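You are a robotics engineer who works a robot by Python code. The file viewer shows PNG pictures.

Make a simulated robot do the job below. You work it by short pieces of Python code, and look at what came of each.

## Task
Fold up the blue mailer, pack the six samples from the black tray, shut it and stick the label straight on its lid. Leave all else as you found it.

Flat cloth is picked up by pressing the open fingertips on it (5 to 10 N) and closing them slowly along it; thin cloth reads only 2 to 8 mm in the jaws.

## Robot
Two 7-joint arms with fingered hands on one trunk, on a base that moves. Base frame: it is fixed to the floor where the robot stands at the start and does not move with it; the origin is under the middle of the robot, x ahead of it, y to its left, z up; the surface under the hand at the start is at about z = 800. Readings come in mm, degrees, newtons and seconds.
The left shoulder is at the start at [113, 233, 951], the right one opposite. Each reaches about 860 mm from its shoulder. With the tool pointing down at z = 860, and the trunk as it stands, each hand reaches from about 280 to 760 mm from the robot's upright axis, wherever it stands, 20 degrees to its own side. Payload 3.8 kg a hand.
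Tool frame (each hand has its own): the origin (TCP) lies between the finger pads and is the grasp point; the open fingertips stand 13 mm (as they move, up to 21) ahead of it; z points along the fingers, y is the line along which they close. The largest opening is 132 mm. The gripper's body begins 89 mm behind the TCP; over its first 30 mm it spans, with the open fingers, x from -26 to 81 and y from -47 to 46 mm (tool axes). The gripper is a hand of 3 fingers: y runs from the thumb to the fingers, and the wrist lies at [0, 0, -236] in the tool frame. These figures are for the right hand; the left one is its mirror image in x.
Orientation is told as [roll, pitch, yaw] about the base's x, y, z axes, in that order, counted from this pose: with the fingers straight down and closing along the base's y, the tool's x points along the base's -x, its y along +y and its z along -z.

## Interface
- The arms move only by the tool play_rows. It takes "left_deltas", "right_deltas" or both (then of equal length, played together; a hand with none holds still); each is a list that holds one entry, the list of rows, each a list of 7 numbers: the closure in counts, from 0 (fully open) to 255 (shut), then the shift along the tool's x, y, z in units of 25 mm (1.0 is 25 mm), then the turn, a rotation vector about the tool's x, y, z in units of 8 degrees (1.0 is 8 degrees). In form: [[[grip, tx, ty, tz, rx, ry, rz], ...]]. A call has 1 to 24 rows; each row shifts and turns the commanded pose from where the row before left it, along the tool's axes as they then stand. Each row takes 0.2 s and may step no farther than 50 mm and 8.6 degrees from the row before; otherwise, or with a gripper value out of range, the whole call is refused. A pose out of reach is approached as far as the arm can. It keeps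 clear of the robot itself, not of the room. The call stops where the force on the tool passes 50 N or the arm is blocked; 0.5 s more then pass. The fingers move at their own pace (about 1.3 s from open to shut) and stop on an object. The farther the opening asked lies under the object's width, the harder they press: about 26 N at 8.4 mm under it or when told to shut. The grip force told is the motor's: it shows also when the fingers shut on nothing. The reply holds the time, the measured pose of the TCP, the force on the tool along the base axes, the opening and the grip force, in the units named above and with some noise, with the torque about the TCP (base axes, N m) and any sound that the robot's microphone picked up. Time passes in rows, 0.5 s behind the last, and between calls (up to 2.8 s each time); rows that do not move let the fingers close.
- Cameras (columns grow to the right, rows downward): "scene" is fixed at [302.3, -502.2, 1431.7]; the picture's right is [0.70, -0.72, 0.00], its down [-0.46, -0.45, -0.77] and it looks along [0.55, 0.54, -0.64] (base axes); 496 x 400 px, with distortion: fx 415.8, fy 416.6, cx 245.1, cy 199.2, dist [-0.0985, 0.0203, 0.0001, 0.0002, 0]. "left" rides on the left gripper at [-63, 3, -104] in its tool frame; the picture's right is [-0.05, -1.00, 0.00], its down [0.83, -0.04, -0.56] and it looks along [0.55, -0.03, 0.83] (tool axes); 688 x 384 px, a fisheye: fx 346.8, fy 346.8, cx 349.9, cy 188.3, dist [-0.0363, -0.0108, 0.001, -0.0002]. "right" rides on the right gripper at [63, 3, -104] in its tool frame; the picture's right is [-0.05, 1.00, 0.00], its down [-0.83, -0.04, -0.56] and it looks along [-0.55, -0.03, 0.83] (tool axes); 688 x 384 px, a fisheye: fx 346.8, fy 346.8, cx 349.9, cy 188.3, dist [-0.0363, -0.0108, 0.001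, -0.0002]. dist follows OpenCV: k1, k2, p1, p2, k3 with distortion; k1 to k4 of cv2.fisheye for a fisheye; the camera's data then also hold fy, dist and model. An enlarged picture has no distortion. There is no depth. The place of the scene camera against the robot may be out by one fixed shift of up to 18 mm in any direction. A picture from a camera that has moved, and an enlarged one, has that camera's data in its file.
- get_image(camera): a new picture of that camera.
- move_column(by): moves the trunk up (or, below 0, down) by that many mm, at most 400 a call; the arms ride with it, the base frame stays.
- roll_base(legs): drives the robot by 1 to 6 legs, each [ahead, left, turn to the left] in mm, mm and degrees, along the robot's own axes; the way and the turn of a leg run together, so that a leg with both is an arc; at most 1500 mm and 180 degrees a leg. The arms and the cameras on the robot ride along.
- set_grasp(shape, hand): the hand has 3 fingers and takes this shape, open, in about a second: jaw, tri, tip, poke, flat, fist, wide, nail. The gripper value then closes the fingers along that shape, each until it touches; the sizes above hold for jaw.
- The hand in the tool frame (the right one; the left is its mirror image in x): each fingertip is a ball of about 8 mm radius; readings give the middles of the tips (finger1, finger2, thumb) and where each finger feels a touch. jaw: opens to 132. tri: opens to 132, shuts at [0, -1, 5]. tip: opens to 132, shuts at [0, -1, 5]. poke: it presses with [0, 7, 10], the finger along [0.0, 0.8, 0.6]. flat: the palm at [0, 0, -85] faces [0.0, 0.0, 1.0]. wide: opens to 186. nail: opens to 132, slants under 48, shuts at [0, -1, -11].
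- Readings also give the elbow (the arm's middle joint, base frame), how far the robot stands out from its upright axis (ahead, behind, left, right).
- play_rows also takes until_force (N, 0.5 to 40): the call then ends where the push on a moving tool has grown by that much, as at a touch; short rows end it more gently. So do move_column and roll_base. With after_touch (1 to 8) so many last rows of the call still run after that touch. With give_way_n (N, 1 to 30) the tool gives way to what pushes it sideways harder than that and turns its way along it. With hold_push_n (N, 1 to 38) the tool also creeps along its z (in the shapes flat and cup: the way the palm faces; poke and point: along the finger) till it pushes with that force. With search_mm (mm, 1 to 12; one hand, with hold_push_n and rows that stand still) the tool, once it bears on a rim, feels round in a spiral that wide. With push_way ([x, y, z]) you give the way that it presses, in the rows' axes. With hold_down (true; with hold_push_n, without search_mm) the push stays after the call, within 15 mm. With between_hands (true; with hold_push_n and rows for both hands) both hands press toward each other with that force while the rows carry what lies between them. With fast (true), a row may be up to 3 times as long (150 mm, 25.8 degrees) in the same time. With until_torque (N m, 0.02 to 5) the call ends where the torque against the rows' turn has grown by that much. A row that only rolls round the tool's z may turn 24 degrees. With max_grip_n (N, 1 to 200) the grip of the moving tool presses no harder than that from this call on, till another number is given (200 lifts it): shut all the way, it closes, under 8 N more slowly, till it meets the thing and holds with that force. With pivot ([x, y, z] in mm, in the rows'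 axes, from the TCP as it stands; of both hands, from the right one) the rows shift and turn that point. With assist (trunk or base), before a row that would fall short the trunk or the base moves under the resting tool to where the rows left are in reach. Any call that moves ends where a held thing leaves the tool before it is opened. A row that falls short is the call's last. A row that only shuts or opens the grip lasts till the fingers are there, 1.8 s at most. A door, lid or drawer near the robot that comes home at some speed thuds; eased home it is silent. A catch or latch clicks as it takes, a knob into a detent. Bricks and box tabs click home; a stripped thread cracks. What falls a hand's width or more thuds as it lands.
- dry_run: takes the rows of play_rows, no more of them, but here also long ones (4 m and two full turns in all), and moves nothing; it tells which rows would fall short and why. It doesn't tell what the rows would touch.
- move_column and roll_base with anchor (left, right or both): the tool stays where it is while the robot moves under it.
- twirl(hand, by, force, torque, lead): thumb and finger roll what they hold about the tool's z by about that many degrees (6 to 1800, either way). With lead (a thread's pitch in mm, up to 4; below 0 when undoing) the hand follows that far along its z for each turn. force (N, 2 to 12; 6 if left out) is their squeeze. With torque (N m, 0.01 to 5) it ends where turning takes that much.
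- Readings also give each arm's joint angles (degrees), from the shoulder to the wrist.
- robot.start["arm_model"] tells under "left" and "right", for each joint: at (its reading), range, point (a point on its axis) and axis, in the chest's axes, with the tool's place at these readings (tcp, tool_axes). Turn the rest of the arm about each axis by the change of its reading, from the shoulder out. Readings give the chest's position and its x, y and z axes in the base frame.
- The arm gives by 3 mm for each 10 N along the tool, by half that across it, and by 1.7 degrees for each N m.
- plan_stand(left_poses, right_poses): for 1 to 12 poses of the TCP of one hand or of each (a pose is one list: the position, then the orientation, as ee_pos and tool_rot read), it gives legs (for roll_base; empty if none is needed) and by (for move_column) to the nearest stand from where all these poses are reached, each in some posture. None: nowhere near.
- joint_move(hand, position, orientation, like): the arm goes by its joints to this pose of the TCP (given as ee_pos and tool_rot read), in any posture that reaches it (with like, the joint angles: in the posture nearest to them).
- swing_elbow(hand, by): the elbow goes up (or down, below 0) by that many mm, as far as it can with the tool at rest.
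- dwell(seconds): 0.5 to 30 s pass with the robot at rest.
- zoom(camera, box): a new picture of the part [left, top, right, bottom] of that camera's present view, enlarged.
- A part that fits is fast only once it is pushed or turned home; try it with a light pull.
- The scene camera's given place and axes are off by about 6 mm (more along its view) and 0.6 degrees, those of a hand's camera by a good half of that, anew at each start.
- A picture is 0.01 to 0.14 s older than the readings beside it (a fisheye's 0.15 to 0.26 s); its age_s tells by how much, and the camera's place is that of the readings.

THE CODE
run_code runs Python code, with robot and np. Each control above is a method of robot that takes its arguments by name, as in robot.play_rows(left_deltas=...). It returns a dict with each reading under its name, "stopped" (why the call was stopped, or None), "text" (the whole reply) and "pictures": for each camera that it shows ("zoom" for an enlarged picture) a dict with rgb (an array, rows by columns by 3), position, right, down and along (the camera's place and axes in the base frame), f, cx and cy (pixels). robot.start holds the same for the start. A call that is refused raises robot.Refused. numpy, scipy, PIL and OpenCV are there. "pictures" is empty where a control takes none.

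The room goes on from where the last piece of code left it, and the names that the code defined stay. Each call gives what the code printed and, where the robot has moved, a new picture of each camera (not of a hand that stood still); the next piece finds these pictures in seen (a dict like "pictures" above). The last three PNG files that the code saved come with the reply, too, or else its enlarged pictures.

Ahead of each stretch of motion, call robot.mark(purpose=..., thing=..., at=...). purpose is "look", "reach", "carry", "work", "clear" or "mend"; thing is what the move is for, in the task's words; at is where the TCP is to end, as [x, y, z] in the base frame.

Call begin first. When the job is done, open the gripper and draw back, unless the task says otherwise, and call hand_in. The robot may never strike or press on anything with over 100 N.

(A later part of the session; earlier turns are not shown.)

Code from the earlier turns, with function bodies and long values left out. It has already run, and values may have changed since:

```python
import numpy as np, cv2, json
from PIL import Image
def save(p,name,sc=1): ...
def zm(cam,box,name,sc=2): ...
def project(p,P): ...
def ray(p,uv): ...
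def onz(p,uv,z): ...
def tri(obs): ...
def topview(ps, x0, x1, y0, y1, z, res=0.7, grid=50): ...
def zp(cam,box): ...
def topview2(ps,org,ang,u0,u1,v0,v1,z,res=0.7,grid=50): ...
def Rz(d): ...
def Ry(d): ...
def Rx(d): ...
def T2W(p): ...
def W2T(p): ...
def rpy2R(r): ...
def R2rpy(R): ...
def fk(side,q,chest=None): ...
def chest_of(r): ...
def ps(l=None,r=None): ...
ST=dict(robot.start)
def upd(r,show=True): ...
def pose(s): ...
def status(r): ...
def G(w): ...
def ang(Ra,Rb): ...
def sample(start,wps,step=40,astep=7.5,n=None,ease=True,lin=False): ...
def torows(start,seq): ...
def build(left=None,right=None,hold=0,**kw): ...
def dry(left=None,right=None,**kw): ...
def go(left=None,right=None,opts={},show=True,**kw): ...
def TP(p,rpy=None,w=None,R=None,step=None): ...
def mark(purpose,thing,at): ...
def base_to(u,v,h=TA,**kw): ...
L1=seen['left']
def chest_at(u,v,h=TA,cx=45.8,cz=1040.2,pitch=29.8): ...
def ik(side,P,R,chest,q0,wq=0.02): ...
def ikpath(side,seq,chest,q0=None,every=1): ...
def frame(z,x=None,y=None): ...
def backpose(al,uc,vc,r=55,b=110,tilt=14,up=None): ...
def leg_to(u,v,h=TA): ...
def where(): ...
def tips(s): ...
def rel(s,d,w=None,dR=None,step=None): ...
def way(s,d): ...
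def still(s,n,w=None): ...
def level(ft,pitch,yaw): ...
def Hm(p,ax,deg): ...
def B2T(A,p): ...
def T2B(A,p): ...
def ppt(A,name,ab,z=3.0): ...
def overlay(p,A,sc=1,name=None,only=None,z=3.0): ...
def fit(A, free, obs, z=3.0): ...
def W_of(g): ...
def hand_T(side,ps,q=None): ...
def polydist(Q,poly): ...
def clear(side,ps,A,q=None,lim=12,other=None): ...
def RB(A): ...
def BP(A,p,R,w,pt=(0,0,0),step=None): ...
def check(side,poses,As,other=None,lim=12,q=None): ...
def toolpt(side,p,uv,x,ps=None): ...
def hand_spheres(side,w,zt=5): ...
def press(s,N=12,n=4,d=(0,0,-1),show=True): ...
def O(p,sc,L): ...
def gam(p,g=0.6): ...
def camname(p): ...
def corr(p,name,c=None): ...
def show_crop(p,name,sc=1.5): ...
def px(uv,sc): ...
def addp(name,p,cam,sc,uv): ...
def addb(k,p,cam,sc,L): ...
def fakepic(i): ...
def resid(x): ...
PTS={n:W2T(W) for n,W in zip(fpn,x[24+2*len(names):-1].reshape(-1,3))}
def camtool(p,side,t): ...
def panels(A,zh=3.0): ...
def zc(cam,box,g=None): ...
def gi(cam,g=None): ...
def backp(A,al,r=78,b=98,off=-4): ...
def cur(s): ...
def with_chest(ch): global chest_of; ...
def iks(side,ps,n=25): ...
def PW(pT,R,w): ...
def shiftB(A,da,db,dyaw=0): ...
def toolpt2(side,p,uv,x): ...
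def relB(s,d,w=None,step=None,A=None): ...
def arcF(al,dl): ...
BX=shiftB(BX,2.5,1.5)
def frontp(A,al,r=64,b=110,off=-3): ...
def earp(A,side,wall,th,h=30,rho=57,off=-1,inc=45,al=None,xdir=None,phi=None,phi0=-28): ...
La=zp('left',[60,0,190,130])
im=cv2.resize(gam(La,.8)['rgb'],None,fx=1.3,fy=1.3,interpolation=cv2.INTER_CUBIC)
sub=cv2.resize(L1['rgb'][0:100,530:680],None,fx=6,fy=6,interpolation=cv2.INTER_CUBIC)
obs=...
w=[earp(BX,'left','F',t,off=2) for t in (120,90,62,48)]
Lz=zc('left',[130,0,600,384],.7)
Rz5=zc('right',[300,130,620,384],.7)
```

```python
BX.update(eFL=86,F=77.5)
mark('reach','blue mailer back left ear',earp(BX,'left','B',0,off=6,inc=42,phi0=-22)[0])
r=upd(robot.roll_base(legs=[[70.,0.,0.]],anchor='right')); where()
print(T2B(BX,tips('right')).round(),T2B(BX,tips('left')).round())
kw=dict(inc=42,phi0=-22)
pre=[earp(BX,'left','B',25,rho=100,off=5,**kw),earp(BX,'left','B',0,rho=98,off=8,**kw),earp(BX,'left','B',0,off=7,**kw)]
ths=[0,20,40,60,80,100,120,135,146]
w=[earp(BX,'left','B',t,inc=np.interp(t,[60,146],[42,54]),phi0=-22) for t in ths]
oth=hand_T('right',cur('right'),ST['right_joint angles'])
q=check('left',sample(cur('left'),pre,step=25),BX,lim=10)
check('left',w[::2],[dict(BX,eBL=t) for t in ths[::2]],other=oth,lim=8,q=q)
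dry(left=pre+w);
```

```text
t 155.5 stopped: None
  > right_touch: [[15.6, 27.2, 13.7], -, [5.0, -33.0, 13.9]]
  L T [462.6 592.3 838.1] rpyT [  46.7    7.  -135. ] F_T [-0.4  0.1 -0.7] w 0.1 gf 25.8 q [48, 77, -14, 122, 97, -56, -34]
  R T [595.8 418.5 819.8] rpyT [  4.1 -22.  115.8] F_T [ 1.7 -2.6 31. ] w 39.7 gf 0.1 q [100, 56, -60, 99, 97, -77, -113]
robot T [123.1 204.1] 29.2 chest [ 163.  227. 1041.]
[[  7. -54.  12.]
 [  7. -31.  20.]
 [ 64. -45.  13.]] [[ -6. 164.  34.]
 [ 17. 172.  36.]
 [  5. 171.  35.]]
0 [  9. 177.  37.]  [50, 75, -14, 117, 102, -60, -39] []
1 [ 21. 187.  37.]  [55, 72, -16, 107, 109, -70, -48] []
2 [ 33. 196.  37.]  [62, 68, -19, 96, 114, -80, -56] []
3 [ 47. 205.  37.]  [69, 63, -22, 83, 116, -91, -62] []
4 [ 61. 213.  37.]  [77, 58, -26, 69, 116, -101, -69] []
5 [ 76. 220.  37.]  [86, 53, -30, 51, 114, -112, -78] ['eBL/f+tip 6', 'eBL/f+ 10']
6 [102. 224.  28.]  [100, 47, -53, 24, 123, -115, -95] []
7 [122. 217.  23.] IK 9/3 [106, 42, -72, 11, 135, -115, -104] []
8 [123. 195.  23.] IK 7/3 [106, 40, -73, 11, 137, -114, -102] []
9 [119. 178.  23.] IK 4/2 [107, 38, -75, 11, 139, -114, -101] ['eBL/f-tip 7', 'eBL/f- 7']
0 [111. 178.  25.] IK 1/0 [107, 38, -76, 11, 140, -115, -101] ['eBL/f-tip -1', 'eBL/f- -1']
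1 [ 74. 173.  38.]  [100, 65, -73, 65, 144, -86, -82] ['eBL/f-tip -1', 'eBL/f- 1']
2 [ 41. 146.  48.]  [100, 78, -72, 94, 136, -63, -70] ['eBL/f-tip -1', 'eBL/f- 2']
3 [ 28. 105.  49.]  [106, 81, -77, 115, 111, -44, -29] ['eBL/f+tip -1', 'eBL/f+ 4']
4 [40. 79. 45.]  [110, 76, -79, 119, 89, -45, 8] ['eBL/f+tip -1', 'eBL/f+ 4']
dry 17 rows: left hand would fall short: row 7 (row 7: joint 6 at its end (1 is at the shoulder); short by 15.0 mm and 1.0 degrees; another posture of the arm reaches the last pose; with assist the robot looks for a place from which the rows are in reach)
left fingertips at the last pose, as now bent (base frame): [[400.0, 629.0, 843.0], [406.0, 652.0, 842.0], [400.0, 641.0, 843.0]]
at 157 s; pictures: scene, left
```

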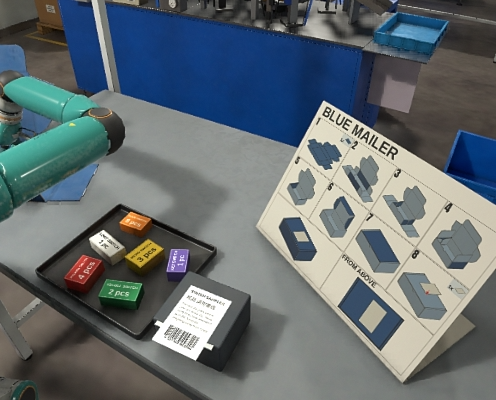

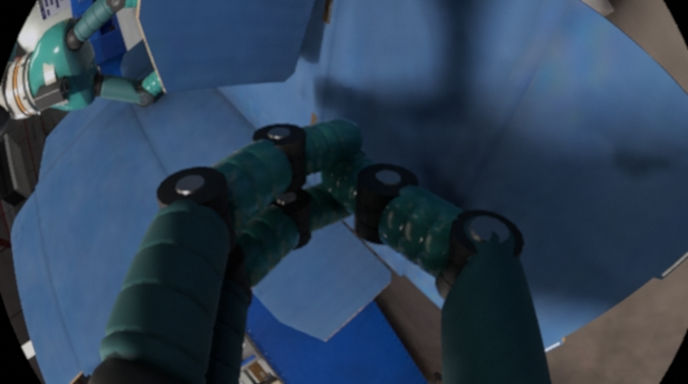

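```python
kw=dict(inc=40,phi0=-9)
pre=[earp(BX,'left','B',22,rho=104,off=5,**kw),earp(BX,'left','B',0,rho=100,off=6,**kw),earp(BX,'left','B',0,off=6,**kw)]
w=[earp(BX,'left','B',t,inc=np.interp(t,[60,146],[40,54]),phi=np.interp(t,[0,40,90,150],[-9,-12,-5,30])) for t in ths]
q=check('left',sample(cur('left'),pre,step=25)[4:],BX,lim=6)
check('left',w[:3],[dict(BX,eBL=t) for t in ths[:3]],other=oth,lim=8,q=q)
seq=dry(left=pre+w)
```

```text
0 [ 77. 226.  36.]  [78, 55, -22, 60, 113, -106, -67] []
1 [102. 229.  28.]  [85, 51, -25, 46, 110, -109, -74] []
2 [121. 221.  23.]  [92, 47, -28, 33, 107, -111, -81] []
3 [122. 198.  23.]  [91, 46, -28, 37, 107, -109, -77] []
4 [118. 181.  23.]  [89, 46, -27, 42, 108, -107, -74] ['eBL/f-tip 6', 'eBL/f- 4']
0 [111. 181.  25.]  [87, 47, -26, 47, 109, -106, -71] ['eBL/f-tip -1', 'eBL/f- -3']
1 [ 92. 181.  31.]  [83, 49, -25, 54, 111, -106, -68] ['eBL/f-tip -1', 'eBL/f- 0']
2 [ 74. 174.  38.]  [79, 51, -22, 66, 111, -102, -66] ['eBL/f-tip -1', 'eBL/f- 1']
dry 16 rows: every row is in reach
left fingertips at the last pose, as now bent (base frame): [[399.0, 629.0, 843.0], [406.0, 652.0, 842.0], [400.0, 641.0, 843.0]]
at 159 s; pictures: scene
```

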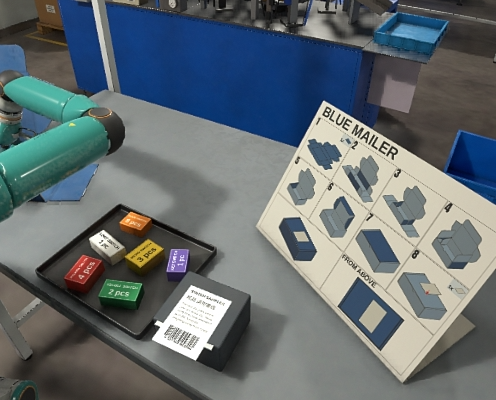

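```python
mark('reach','blue mailer back left ear',pre[-1][0])
r=go(left=pre,step=25,show=False)
mark('work','blue mailer back left ear',w[-1][0])
r=go(left=w,step=12,hold=3)
Rz5=zc('right',[180,130,520,384],.7); overlay(Rz5,dict(BX,eBL=146,B=69),1.3,'o2.png',only=['base','B','eBL','eFL','slotL0','slotL1']);
```

```text
t 165.1 stopped: None
  > left_mean force: [-0.9, 0.39, 0.36]
  > right_mean force: [2.41, -0.94, 30.03]
  > right_touch: [[15.1, 27.9, 14.3], -, [5.2, -31.9, 14.3]]
  > left joints allow a turn about the tool's z of: [170.0, -190.0]
  L T [541.2 531.1 844.9] rpyT [  36.2    0.  -122.9] F_T [-0.6  1.   0.3] w 0.1 gf 26.0 q [77, 62, -35, 118, 78, -72, 4]
  R T [596.1 418.8 819.5] rpyT [  4.1 -22.1 115.9] F_T [ 2.8 -1.6 30.3] w 40.4 gf 0.0 q [100, 56, -60, 99, 97, -77, -113]
at 165 s; pictures: scene, left, o2.png
```

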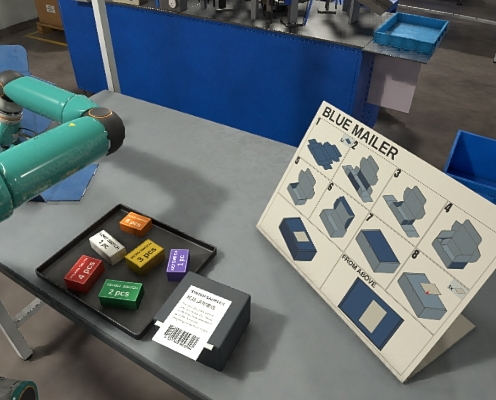

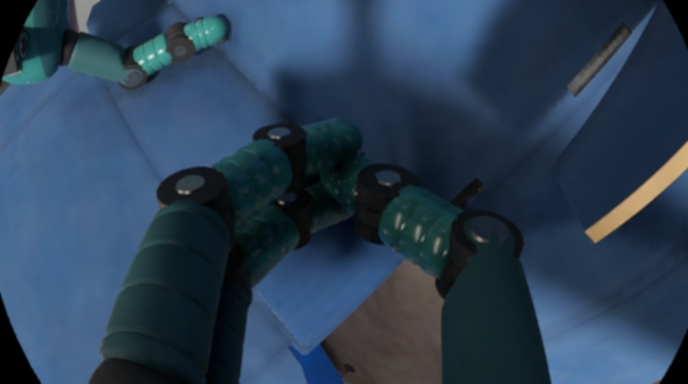

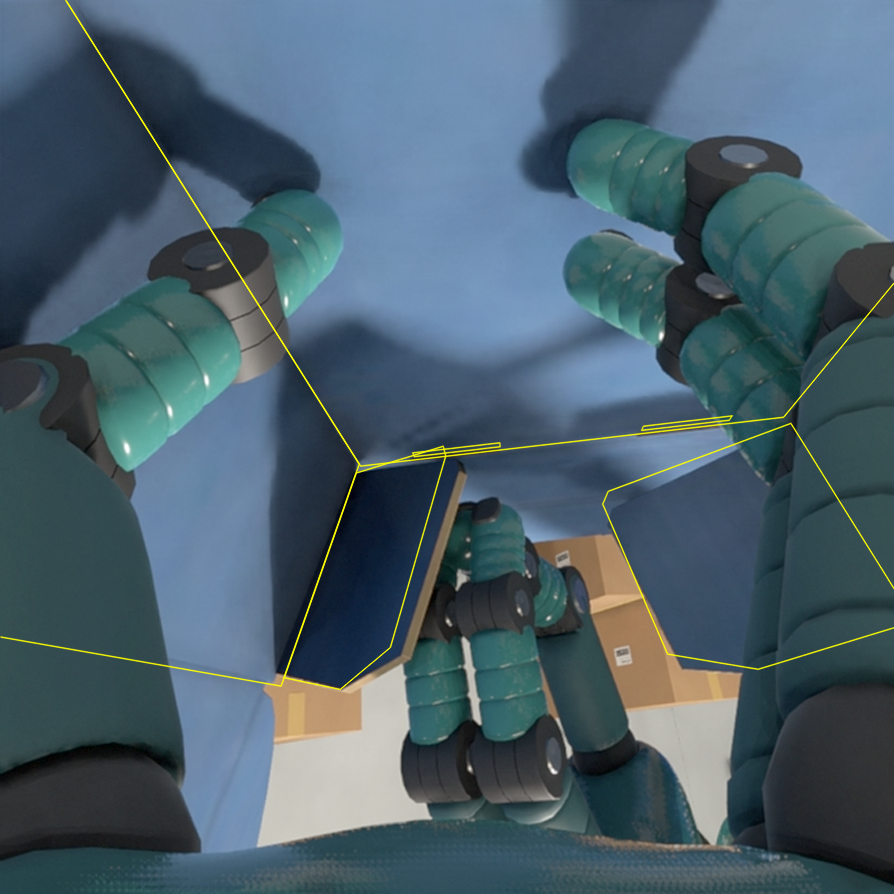

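```python
BX.update(eBL=80,F=76.5)
def rollp(A,side,o,be,E=None,w=None,fb=262,off=-1,a0=-5,db=0,dz=0,thb=135):
    s=1 if side=='left' else -1; n='L' if s>0 else 'R'
    M=panels(dict(A,**{'o'+n:o,'i'+n:be}))['i'+n][0]
    ball=(M@np.array([a0,s*fb,-8-off,1]))[:3]+np.array([0,s*db,dz])
    if E is None: E=np.interp(o,[25,88],[40,88]) if be==0 else np.interp(be,[0,60,135,175],[88,80,80,90])
    e=np.radians(E); R=frame([0,-s*np.cos(e),-np.sin(e)],x=[s,0,0])
    if w is None:
        wn=(thb-s*ball[1])/np.sin(e)-16
        w=132 if be<=40 else (wn if be>=105 else np.interp(be,[40,105],[132,56]))
    return BP(A,ball,R,w,pt=(0,w/2+8,5))
st=[(0,0),(15,0),(30,0),(50,0),(70,0),(90,0),(90,30),(90,60),(90,90),(90,105),(90,120),(90,140),(90,160),(90,178)]
rel_=[earp(BX,'left','B',t,inc=np.interp(t,[60,146],[40,54]),phi=np.interp(t,[0,40,90,150],[-9,-12,-5,30]),off=3) for t in (120,90,60)]
pre=[BP(BX,[20,250,50],frame([0,-1,-.85],x=[1,0,0]),30),rollp(BX,'left',0,0,db=55,dz=20,w=100),rollp(BX,'left',0,0,db=36,dz=-14),rollp(BX,'left',0,0,dz=-14)]
q=check('left',sample(rel_[-1],pre,step=30),BX,lim=10)
ps_=[rollp(BX,'left',o,b) for o,b in st]; print([round(W_of(p[2])) for p in ps_])
check('left',ps_,[dict(BX,oL=o,iL=b,eFL=90,eBL=90,B=73 if b<100 else 84,F=77 if b<100 else 84) for o,b in st],other=oth,lim=8,q=q)
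dry(left=rel_+pre+ps_);
```

```text
0 [ 53. 179.  46.]  [70, 56, -16, 82, 110, -95, -61] []
1 [ 39. 205.  49.]  [64, 60, -11, 88, 111, -93, -60] []
2 [ 28. 230.  50.]  [57, 64, -6, 92, 112, -91, -60] []
3 [ 18. 255.  50.]  [51, 66, -1, 95, 113, -89, -62] []
4 [ 10. 283.  43.]  [48, 68, 2, 93, 114, -91, -66] []
5 [  3. 313.  27.]  [44, 68, 4, 90, 115, -93, -71] []
6 [ -2. 339.   7.]  [41, 68, 5, 86, 114, -94, -77] []
7 [ -5. 355. -15.]  [40, 67, 5, 82, 113, -95, -81] []
8 [ -5. 357. -41.]  [39, 66, 4, 80, 112, -94, -84] []
9 [ -5. 351. -73.]  [39, 63, 2, 79, 110, -92, -87] []
10 [ -5. 332. -74.]  [39, 62, 1, 82, 109, -90, -84] []
11 [ -5. 313. -74.]  [39, 61, 0, 85, 108, -88, -82] ['iL/f+tip 7', 'iL/f+ 4']
[132, 132, 132, 132, 132, 132, 132, 109, 74, 57, 54, 44, 29, 12]
0 [ -5. 313. -60.]  [39, 62, 1, 86, 109, -89, -80] ['iL/f+tip -7', 'iL/f+ -7']
1 [ -5. 311. -25.]  [40, 65, 3, 89, 111, -90, -76] ['iL/f+tip -3', 'iL/f+ -2']
2 [ -5. 303.  13.]  [42, 68, 3, 94, 111, -91, -69] ['iL/f+tip -1', 'iL/f- 1']
3 [ -5. 287.  68.]  [55, 75, -3, 103, 106, -96, -53] ['iL/f-tip -1', 'iL/f+ 3']
4 [ -5. 254. 114.]  [76, 72, -16, 108, 100, -108, -37] ['iL/f-tip -1', 'iL/f- 4']
5 [ -5. 209. 143.]  [99, 67, -36, 109, 98, -115, -24] ['iL/f-tip -1', 'iL/f- 6']
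6 [ -5. 178. 135.]  [98, 64, -36, 109, 98, -111, -22] ['iL/f+tip -1']
7 [ -5. 140. 114.]  [96, 61, -37, 110, 96, -107, -19] ['iL/f-tip -1']
8 [ -5. 109.  90.]  [96, 56, -40, 110, 92, -105, -16] ['iL/f+tip -1']
9 [ -5. 100.  76.]  [95, 55, -41, 110, 90, -104, -16] ['eFL/thtip 3', 'oL/thtip -1', 'oL/th 5', 'sL/thtip 2', 'sL/th 5', 'iL/f+tip -1']
10 [ -5. 101.  61.]  [94, 55, -42, 111, 89, -102, -16] ['eFL/thtip 3', 'eFL/th 7', 'oL/thtip -1', 'oL/th 2', 'sL/th 3', 'iL/f+tip -1']
11 [ -5. 106.  44.]  [92, 55, -43, 111, 87, -102, -17] ['eFL/thtip 2', 'eFL/th 5', 'eBL/thtip 7', 'oL/thtip -0', 'oL/th 2', 'iL/f-tip -1']
12 [ -5. 113.  34.]  [94, 54, -46, 111, 85, -105, -16] ['eFL/thtip 2', 'eFL/th 5', 'eBL/thtip 7', 'oL/thtip -0', 'oL/th 2', 'iL/f-tip -1', 'iL/f- 6']
13 [ -5. 121.  28.]  [94, 53, -48, 110, 84, -107, -16] ['eFL/thtip 2', 'eFL/th 6', 'eBL/thtip 6', 'oL/thtip -0', 'oL/th 3', 'iL/f+tip -1', 'iL/f+ 3']
dry 29 rows: every row is in reach
left fingertips at the last pose, as now bent (base frame): [[329.0, 632.0, 824.0], [346.0, 649.0, 824.0], [337.0, 641.0, 826.0]]
at 167 s; pictures: scene
```

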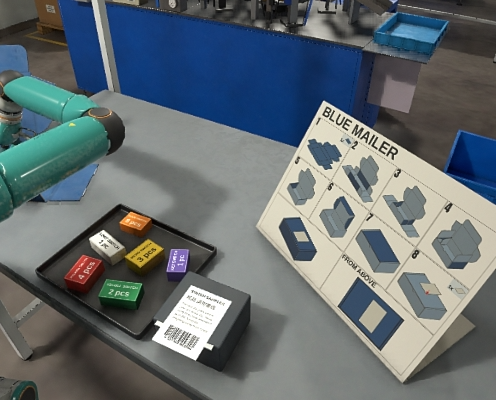

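```python
mark('reach','blue mailer left side wall',pre[-1][0])
r=go(left=rel_+pre,step=32,show=False)
Rz5=zc('right',[180,130,520,384],.7); overlay(Rz5,BX,1.3,'o1.png',only=['base','B','F','eBL','eFL','slotL0','slotL1']);
w=[rollp(BX,'left',o,0) for o in (5,15,30,45,60,75,88)]
mark('work','blue mailer left side wall',w[-1][0])
r=go(left=w,step=22,hold=3)
Rz6=zc('right',[180,180,560,384],.7); overlay(Rz6,dict(BX,oL=88,eFL=89,eBL=89),1.3,'o2.png',only=['base','B','F','eBL','eFL','oL','iL']);
```

```text
t 174.7 stopped: None
  > left_mean force: [-0.52, 0.84, 0.18]
  > left_touch: [[-14.2, 80.3, 9.9], -, -]
  > right_mean force: [2.81, -0.8, 30.65]
  > right_touch: [[15.9, 28.1, 13.6], -, [5.2, -33.4, 14.6]]
  > left joints allow a turn about the tool's z of: [140.0, -200.0]
  L T [434.8 623.4 943.1] rpyT [   2.2   -0.2 -150.6] F_T [-0.3  0.5  0.8] w 131.8 gf 0.0 q [102, 72, -43, 109, 101, -110, -26]
  R T [596.  418.8 819.6] rpyT [  4.3 -22.  115.8] F_T [ 2.2 -1.2 30.1] w 40.9 gf 0.0 q [100, 55, -60, 99, 97, -77, -114]
at 175 s; pictures: scene, left, o1.png, o2.png
```

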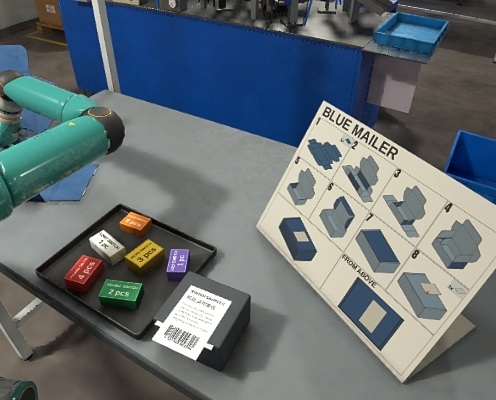

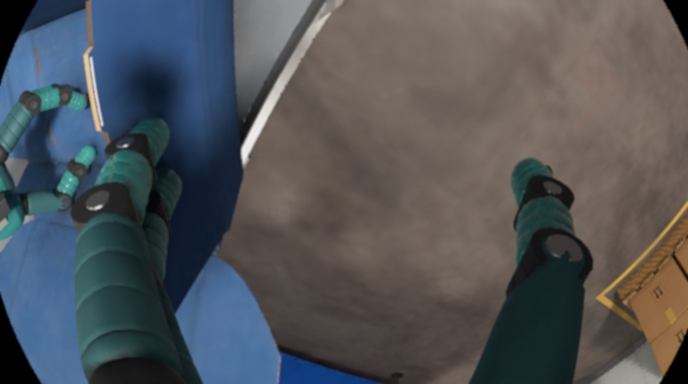

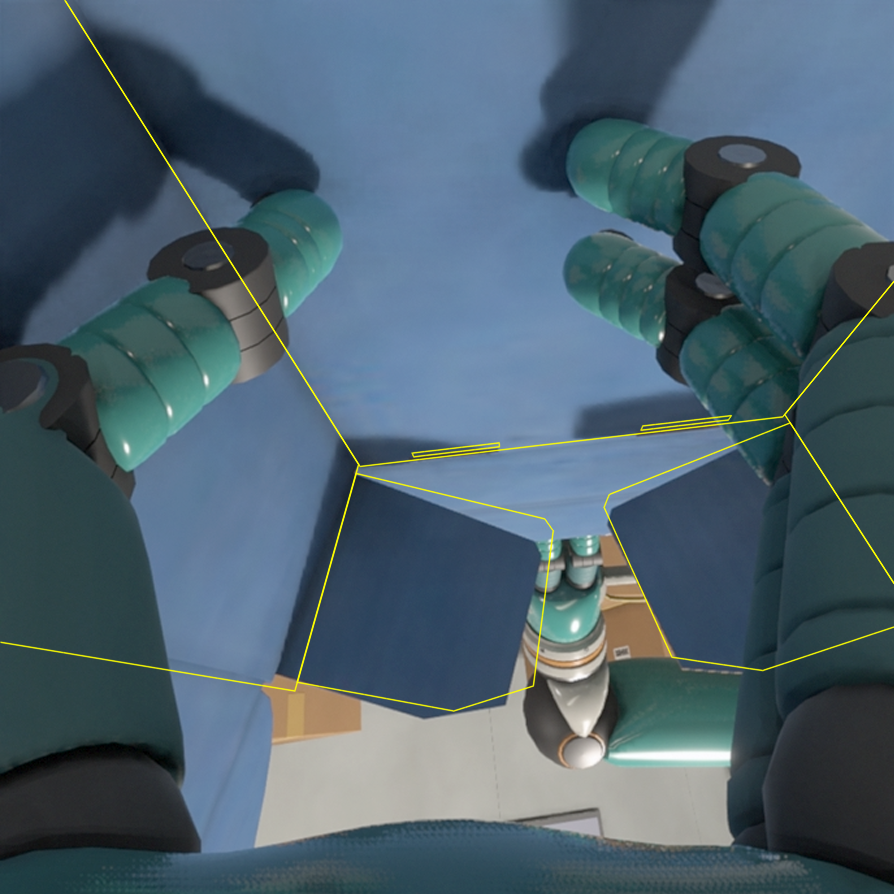

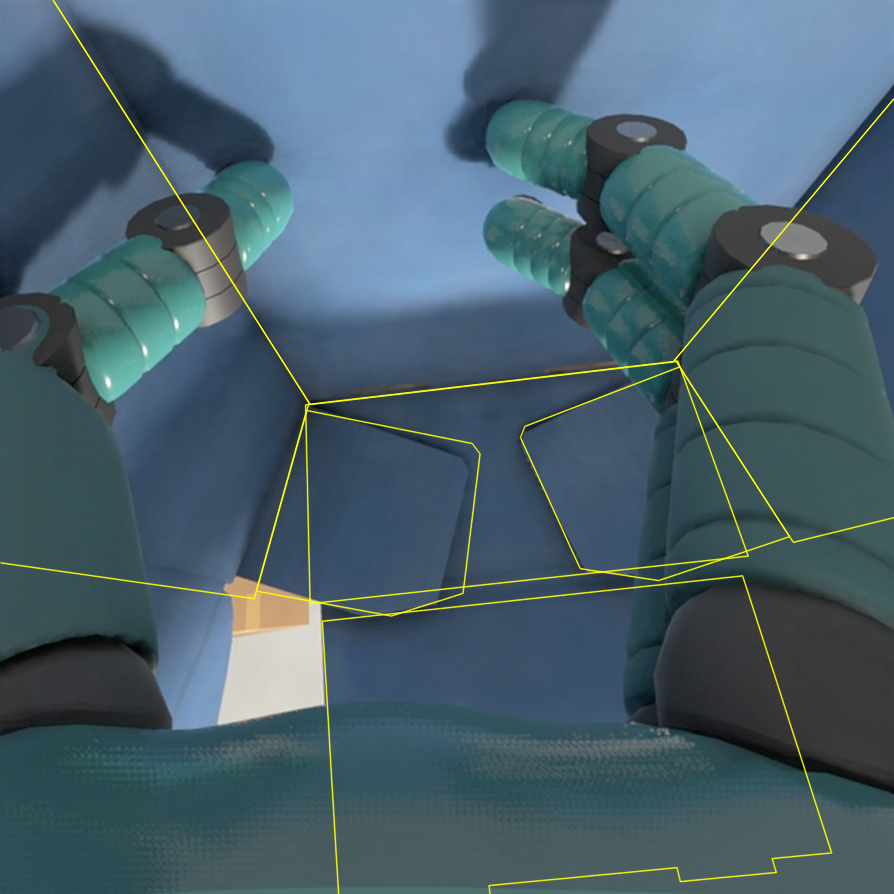

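```python
BX.update(B=67,F=75.5)
w=[rollp(BX,'left',90,b) for b in (10,25,40,55,70,85)]
mark('work','blue mailer left inner wall',w[-1][0])
r=go(left=w,step=12,hold=3,opts=dict(until_force=12))
Rz6=zc('right',[180,180,560,384],.7); overlay(Rz6,dict(BX,oL=90,iL=85,eFL=90,eBL=90),1.3,'o2.png',only=['base','B','F','eBL','eFL','oL','iL']);
Lz=zc('left',[130,0,560,384],.7); overlay(Lz,dict(BX,oL=90,iL=85,eFL=90,eBL=90),1.3,'o1.png',only=['base','B','F','oL','iL','sL']);
```

```text
t 180.2 stopped: None
  > left_mean force: [-0.99, 1.33, 4.55]
  > left_touch: [[-13.0, 49.9, 13.3], [10.2, 50.9, 13.8], -]
  > right_mean force: [3.08, -0.5, 29.31]
  > right_touch: [[16.4, 27.3, 13.3], -, [4.7, -32.1, 13.7]]
  > left joints allow a turn about the tool's z of: [150.0, -190.0]
  L T [481.9 539.2 897.5] rpyT [  10.4    0.  -150.6] F_T [-1.9  2.8  3.9] w 78.1 gf 0.0 q [105, 64, -53, 111, 99, -95, -18]
  R T [594.8 417.9 819.3] rpyT [  4.2 -22.  115.8] F_T [ 3.2 -1.4 28.6] w 40.8 gf 0.0 q [100, 56, -60, 99, 97, -78, -113]
at 180 s; pictures: scene, left, o2.png, o1.png
```

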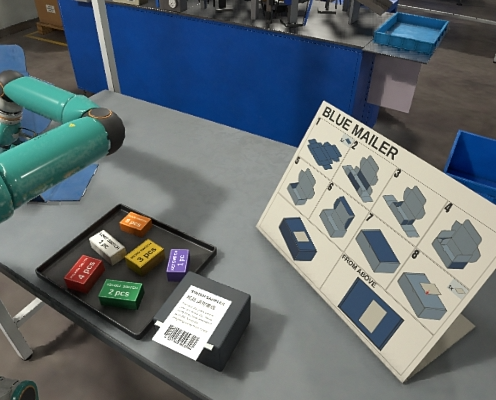

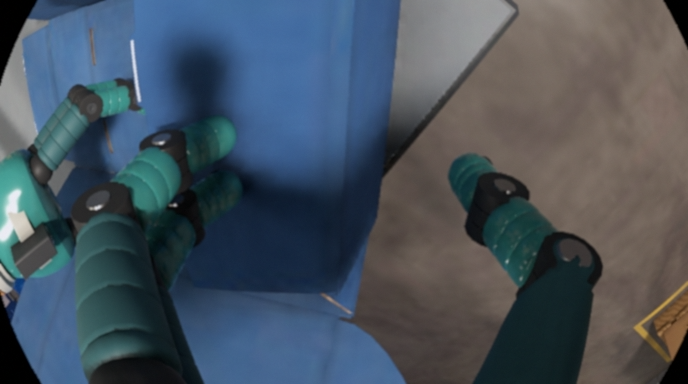

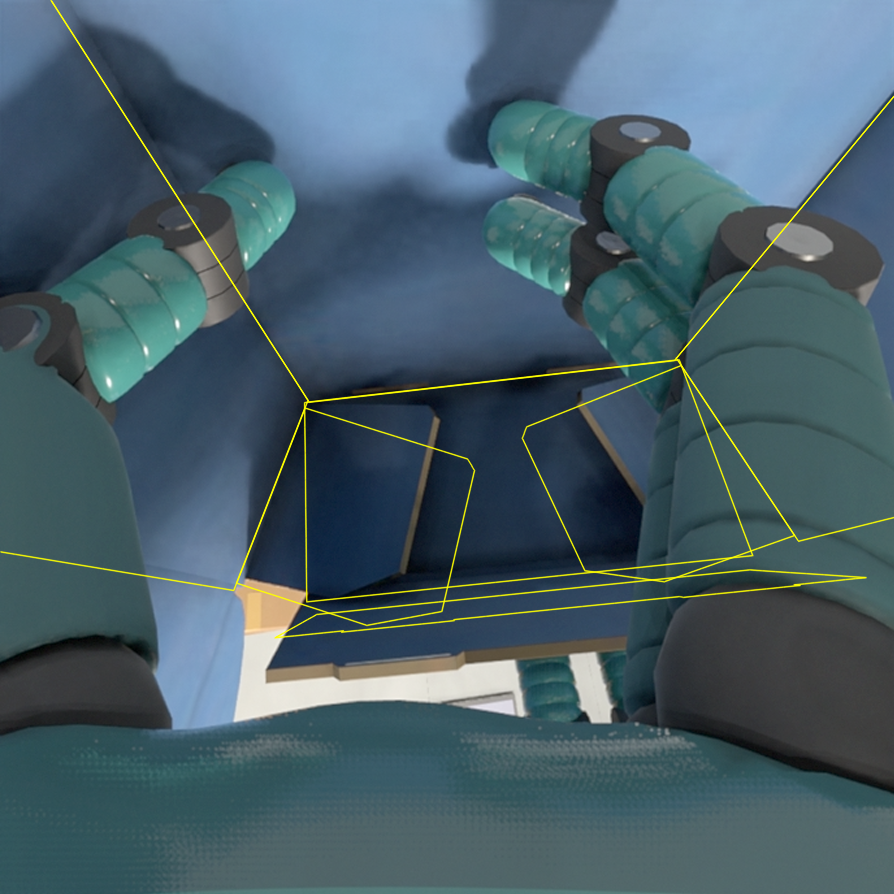

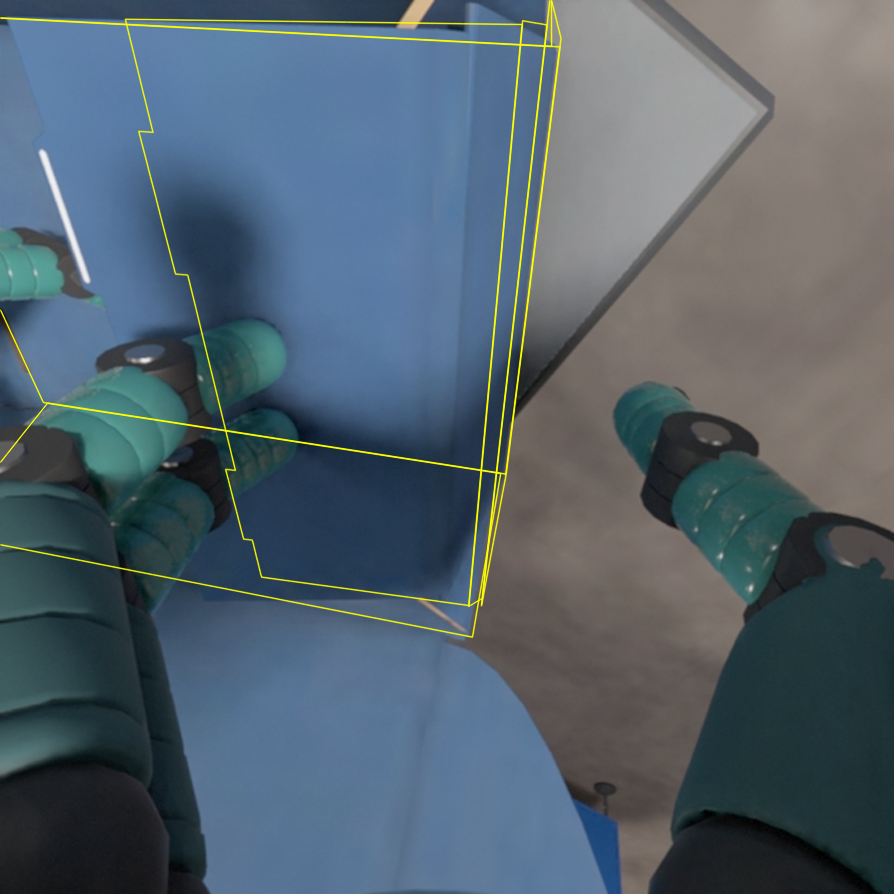

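```python
obs=O(Rz6,1.3,[('iL',(76,279,3),(267,669)),('iL',(58,282,3),(339,666)),('iL',(29,282,3),(464,657)),('eBL',(88,198.7,3),(432,417)),('eBL',(138.5,198.7,3),(401,571)),('eFL',(-88,198.7,3),(585,400)),('B',(155,121),(245,580))])
obs+=O(Lz,1.3,[('iL',(-76,279,0),(11,22)),('iL',(-58,280,0),(44,140)),('iL',(-29,280,0),(103,295)),('oL',(-83,200,0),(470,4))])
A=fit(dict(BX,oL=100,iL=70,eFL=130,eBL=130),['oL','iL','eFL','eBL','B'],obs)
overlay(Lz,A,1.3,'o1.png',only=['oL','iL','sL','eFL','eBL'],z=0); print(T2B(BX,tips('left')).round(1))
M=panels(A)['iL'][0]; print((np.linalg.inv(M)@np.r_[T2B(BX,tips('left'))[0],1]).round(1))
```

```text
{'oL': 102.4, 'iL': 65.6, 'eFL': 127.7, 'eBL': 129.0, 'B': 70.5} res [2.1 1.6 1.3 0.8 1.8 5.1 3.  2.  2.  3.4 1.9]
[[-17.1  67.9 100.3]
 [  7.   67.5 100.5]
 [ -4.9 163.1  84. ]]
[-17.1 245.4  -8.4   1. ]
at 180 s; pictures: o1.png
```

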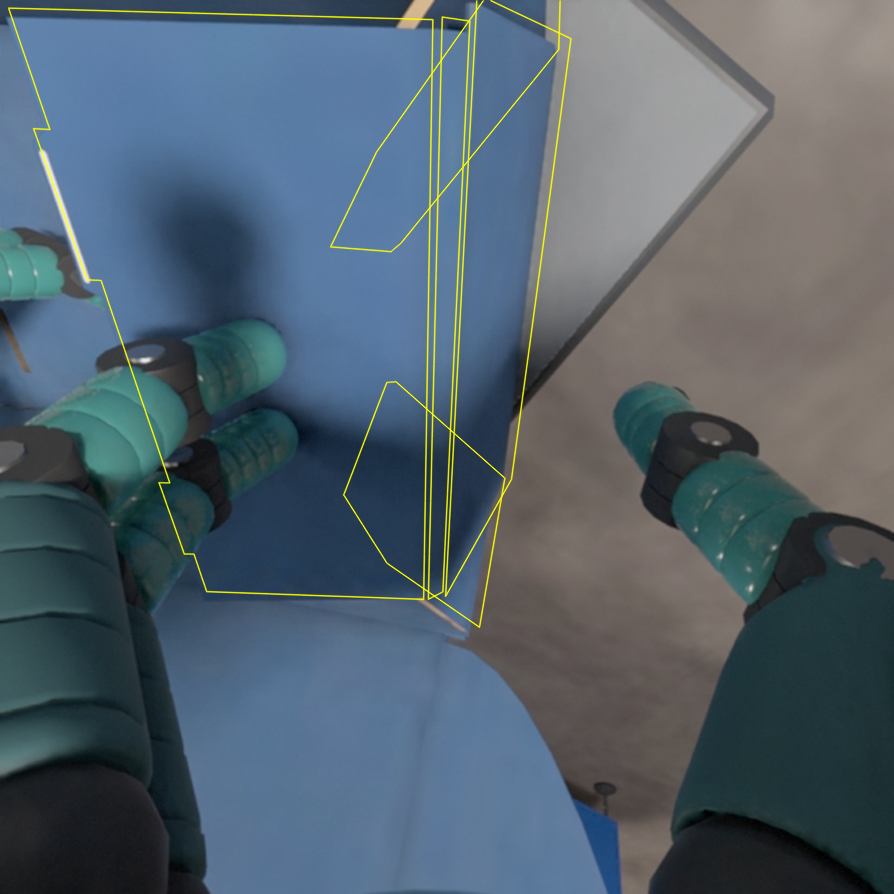

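```python
w=[rollp(BX,'left',o,b,fb=245.4,E=80,w=78,off=-.5) for o,b in ((95,72),(88,79))]
r=go(left=w,step=5,hold=3,opts=dict(until_force=10))
print(T2B(BX,tips('left')).round(1))
Rz6=zc('right',[180,180,560,384],.7); overlay(Rz6,dict(BX,oL=88,iL=79,eFL=90,eBL=90,B=72),1.3,'o2.png',only=['base','B','F','eBL','eFL','oL','iL']);
Lz=zc('left',[130,0,560,384],.7); overlay(Lz,dict(BX,oL=88,iL=79,eFL=90,eBL=90),1,'o1.png',only=['oL','iL','sL'],z=0);
```

```text
t 182.4 stopped: None
  > left_mean force: [-0.03, 0.65, 3.53]
  > left_touch: [-, [8.9, 50.0, 14.3], -]
  > right_mean force: [3.14, -1.1, 30.28]
  > right_touch: [[16.0, 28.3, 13.7], -, [5.2, -32.2, 13.9]]
  > left joints allow a turn about the tool's z of: [150.0, -190.0]
  L T [476.  556.6 900.3] rpyT [  10.2    0.4 -150.7] F_T [0.9 0.5 4.2] w 79.4 gf 0.0 q [105, 67, -53, 111, 100, -94, -21]
  R T [594.8 417.7 819.7] rpyT [  4.  -22.1 115.8] F_T [ 1.9 -1.4 30.6] w 39.2 gf 0.0 q [100, 56, -60, 99, 97, -78, -113]
[[-13.5  86.  102.4]
 [ 10.2  85.5 103.2]
 [ -1.4 181.2  87. ]]
at 182 s; pictures: scene, left, o2.png, o1.png
```

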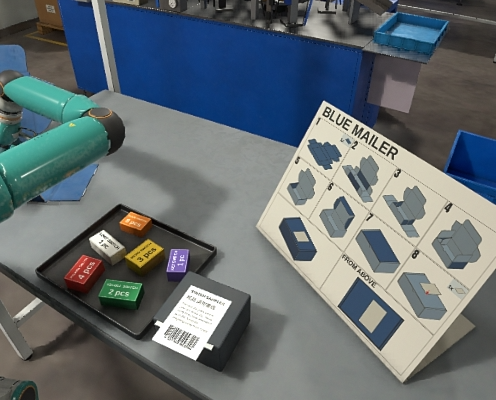

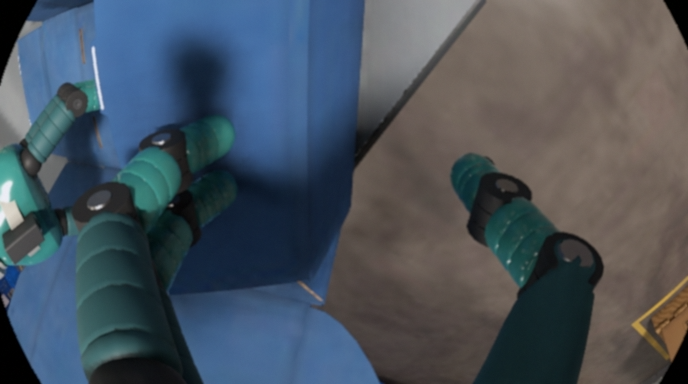

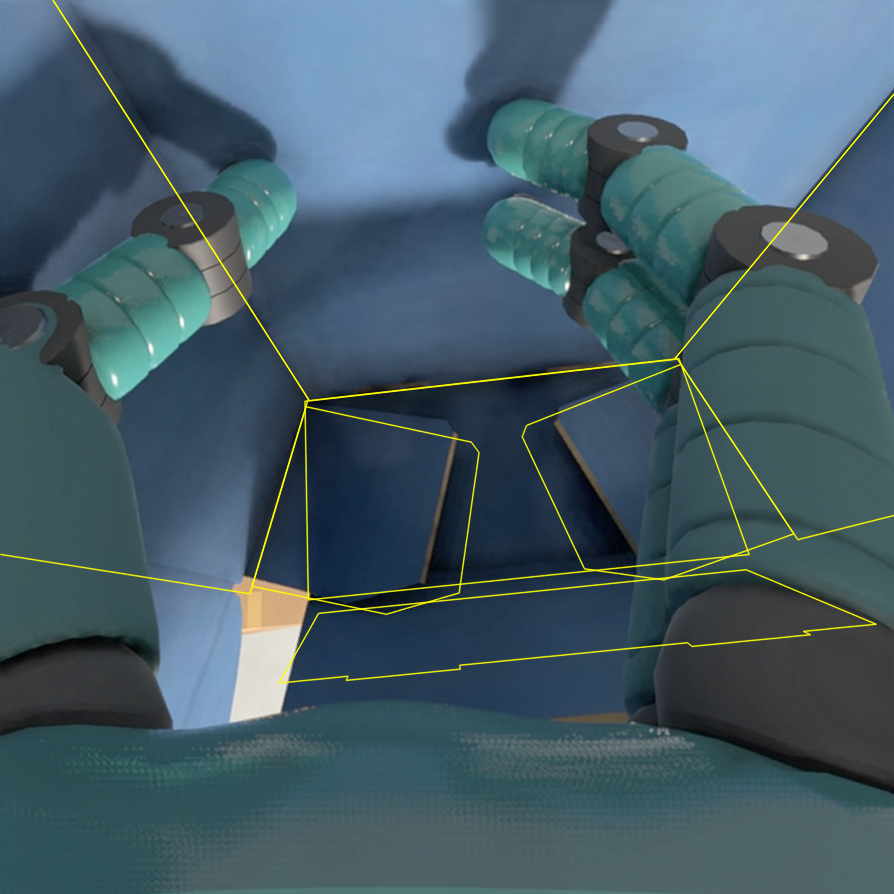

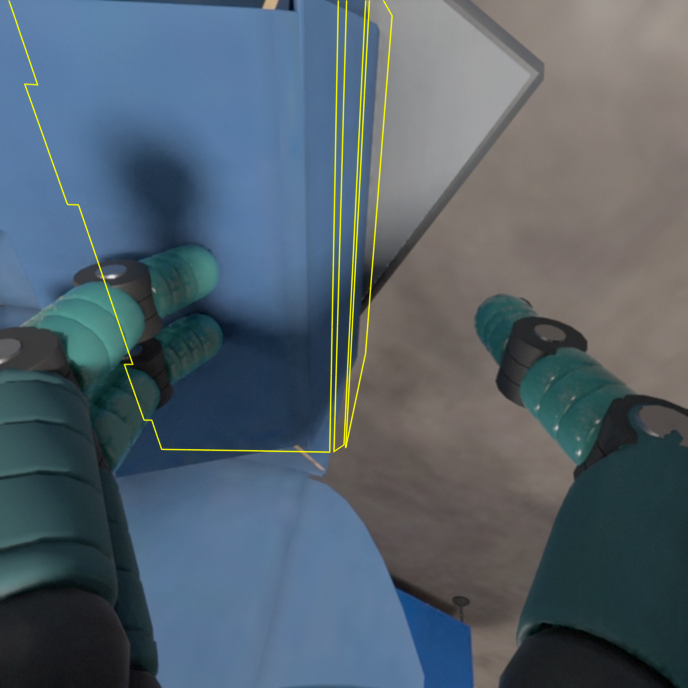

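```python
w=[rollp(BX,'left',o,b,fb=236,E=E,w=ww,off=-.5,a0=-3) for o,b,E,ww in ((89,80,71,60),(88,89,62,42))]
check('left',w,[dict(BX,oL=o,iL=b,eFL=90,eBL=90) for o,b in ((89,80),(88,89))],lim=8)
r=go(left=w,step=4,astep=4,hold=3,opts=dict(until_force=12))
print(T2B(BX,tips('left')).round(1))
Rz6=zc('right',[180,180,560,384],.7); overlay(Rz6,dict(BX,oL=88,iL=89,eFL=90,eBL=90,B=73),1.3,'o2.png',only=['base','B','F','eBL','eFL','oL','iL']);
Lz=zc('left',[130,0,560,384],.7); overlay(Lz,dict(BX,oL=88,iL=89,eFL=90,eBL=90),1,'o1.png',only=['oL','iL','sL'],z=0);
```

```text
0 [ -3. 132.  92.]  [98, 71, -49, 112, 103, -86, -25] ['iL/f-tip -1']
1 [ -3. 122.  86.]  [92, 73, -45, 113, 106, -78, -29] ['oL/thtip 7', 'iL/f+tip -0']
t 184.9 stopped: None
  > left_mean force: [-2.09, 2.37, 2.82]
  > left_touch: [[-11.5, 35.5, 15.5], [11.4, 34.6, 15.3], -]
  > right_mean force: [2.87, -1.1, 29.81]
  > right_touch: [[16.1, 28.3, 14.6], -, [5.0, -32.5, 13.4]]
  > left joints allow a turn about the tool's z of: [140.0, -200.0]
  L T [479.8 546.5 886.8] rpyT [ 2.760e+01 -1.000e-01 -1.506e+02] F_T [-1.6  2.4  1.8] w 45.8 gf 0.1 q [92, 73, -45, 113, 106, -79, -29]
  R T [594.9 417.8 819.5] rpyT [  4.1 -22.1 115.8] F_T [ 2.4 -1.4 29.4] w 40.3 gf 0.1 q [100, 56, -60, 99, 97, -78, -113]
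[[-15.6  90.4  96.3]
 [  8.3  90.4  97.3]
 [ -3.6 148.   68.1]]
at 185 s; pictures: scene, left, o2.png, o1.png
```

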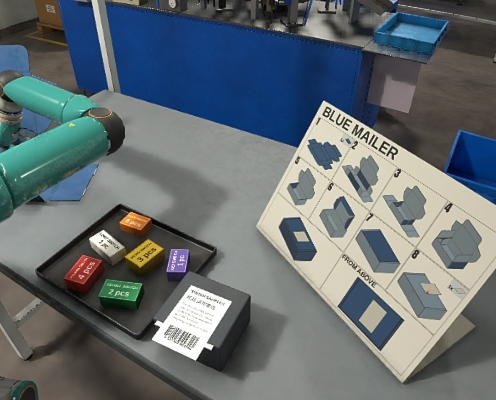

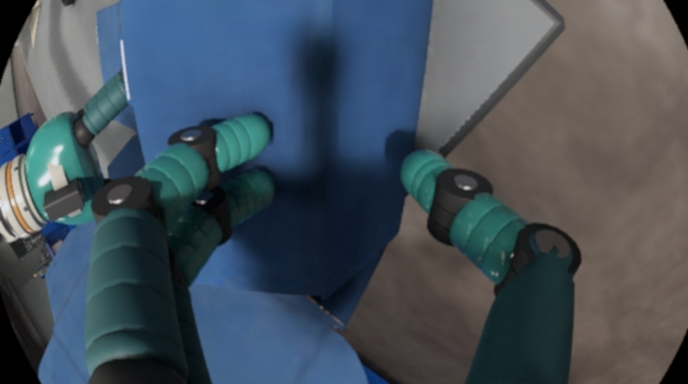

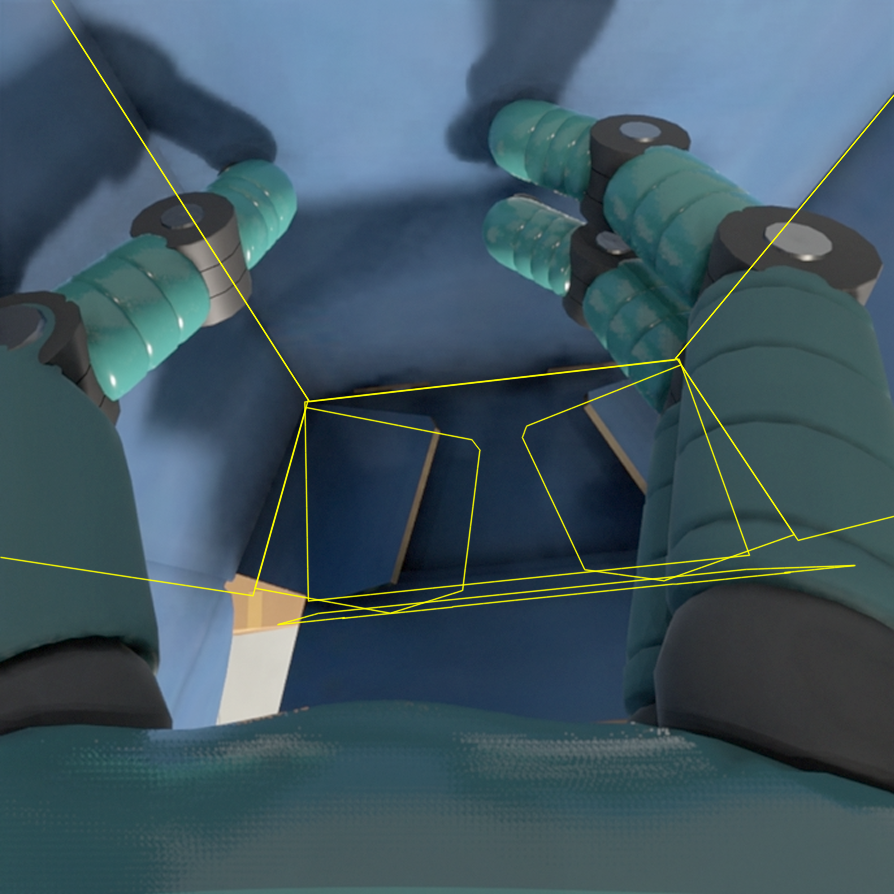

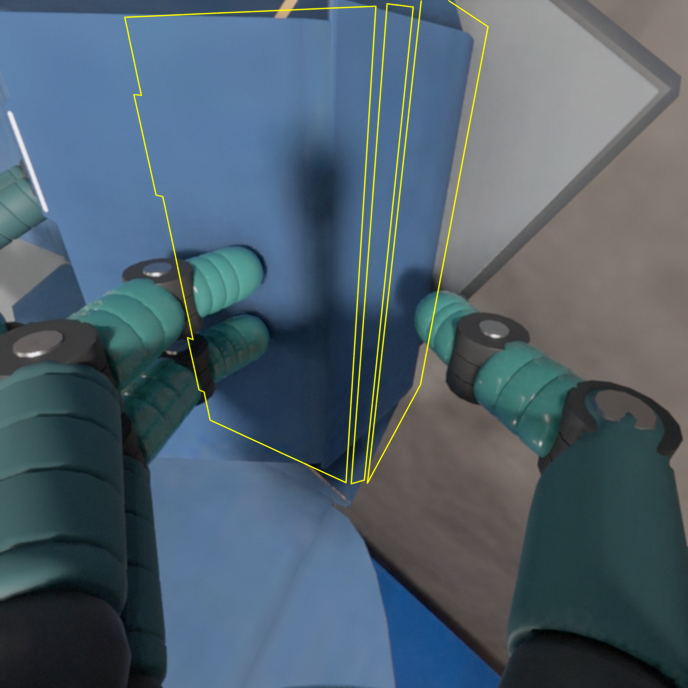

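```python
def rp(o,b,r_,E=61,w=61,side='left',A=None,**k): return rollp(A or BX,side,o,b,fb=206+r_,E=E,w=w,off=-.5,a0=-3,**k)
w1=[rp(97,42,40),rp(93,33,62)]
S=[(98,50,63),(98,65,60),(95,78,55),(92,88,51),(89,97,48)]
w2=[rp(*s) for s in S]
for p_ in w1+w2: print(T2B(BX,W2T(p_[0]+p_[1]@np.array([0,38.5,5]))).round(),T2B(BX,W2T(p_[0]+p_[1]@np.array([0,-38.5,5]))).round())
mark('mend','blue mailer left inner wall',w1[-1][0])
r=go(left=w1,step=9,hold=2)
Lz=zc('left',[130,0,560,384],.7); overlay(Lz,dict(BX,oL=93,iL=33,eFL=90,eBL=90),1,'o1.png',only=['oL','iL','sL'],z=0);
Rz6=zc('right',[180,180,560,384],.7); overlay(Rz6,dict(BX,oL=93,iL=33,eFL=90,eBL=90,B=68),1.1,'o2.png',only=['base','B','F','eBL','eFL','oL','iL']);
```

```text
[ -3.  89. 117.] [ -3. 157.  80.]
[ -3.  91. 140.] [ -3. 158. 103.]
[ -3.  63. 125.] [ -3. 130.  88.]
[ -3.  56. 110.] [ -3. 123.  73.]
[ -3.  60. 100.] [ -3. 128.  62.]
[-3. 67. 93.] [ -3. 134.  56.]
[-3. 73. 88.] [ -3. 140.  51.]
t 186.8 stopped: None
  > left_mean force: [-0.31, 0.24, 1.01]
  > left_touch: [[-12.7, 40.1, 15.0], -, -]
  > right_mean force: [2.19, -1.08, 29.94]
  > right_touch: [[16.3, 26.8, 13.2], -, [4.8, -32.5, 13.7]]
  > left joints allow a turn about the tool's z of: [140.0, -210.0]
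  L T [477.7 550.1 928.8] rpyT [  28.6    0.  -150.7] F_T [ 0.1 -0.   1.8] w 61.7 gf 0.0 q [95, 74, -42, 111, 110, -82, -28]
  R T [594.3 417.5 819.5] rpyT [  4.3 -22.1 115.8] F_T [ 2.6 -2.3 30.1] w 40.6 gf 0.1 q [100, 56, -60, 99, 97, -78, -113]
at 187 s; pictures: scene, left, o1.png, o2.png
```

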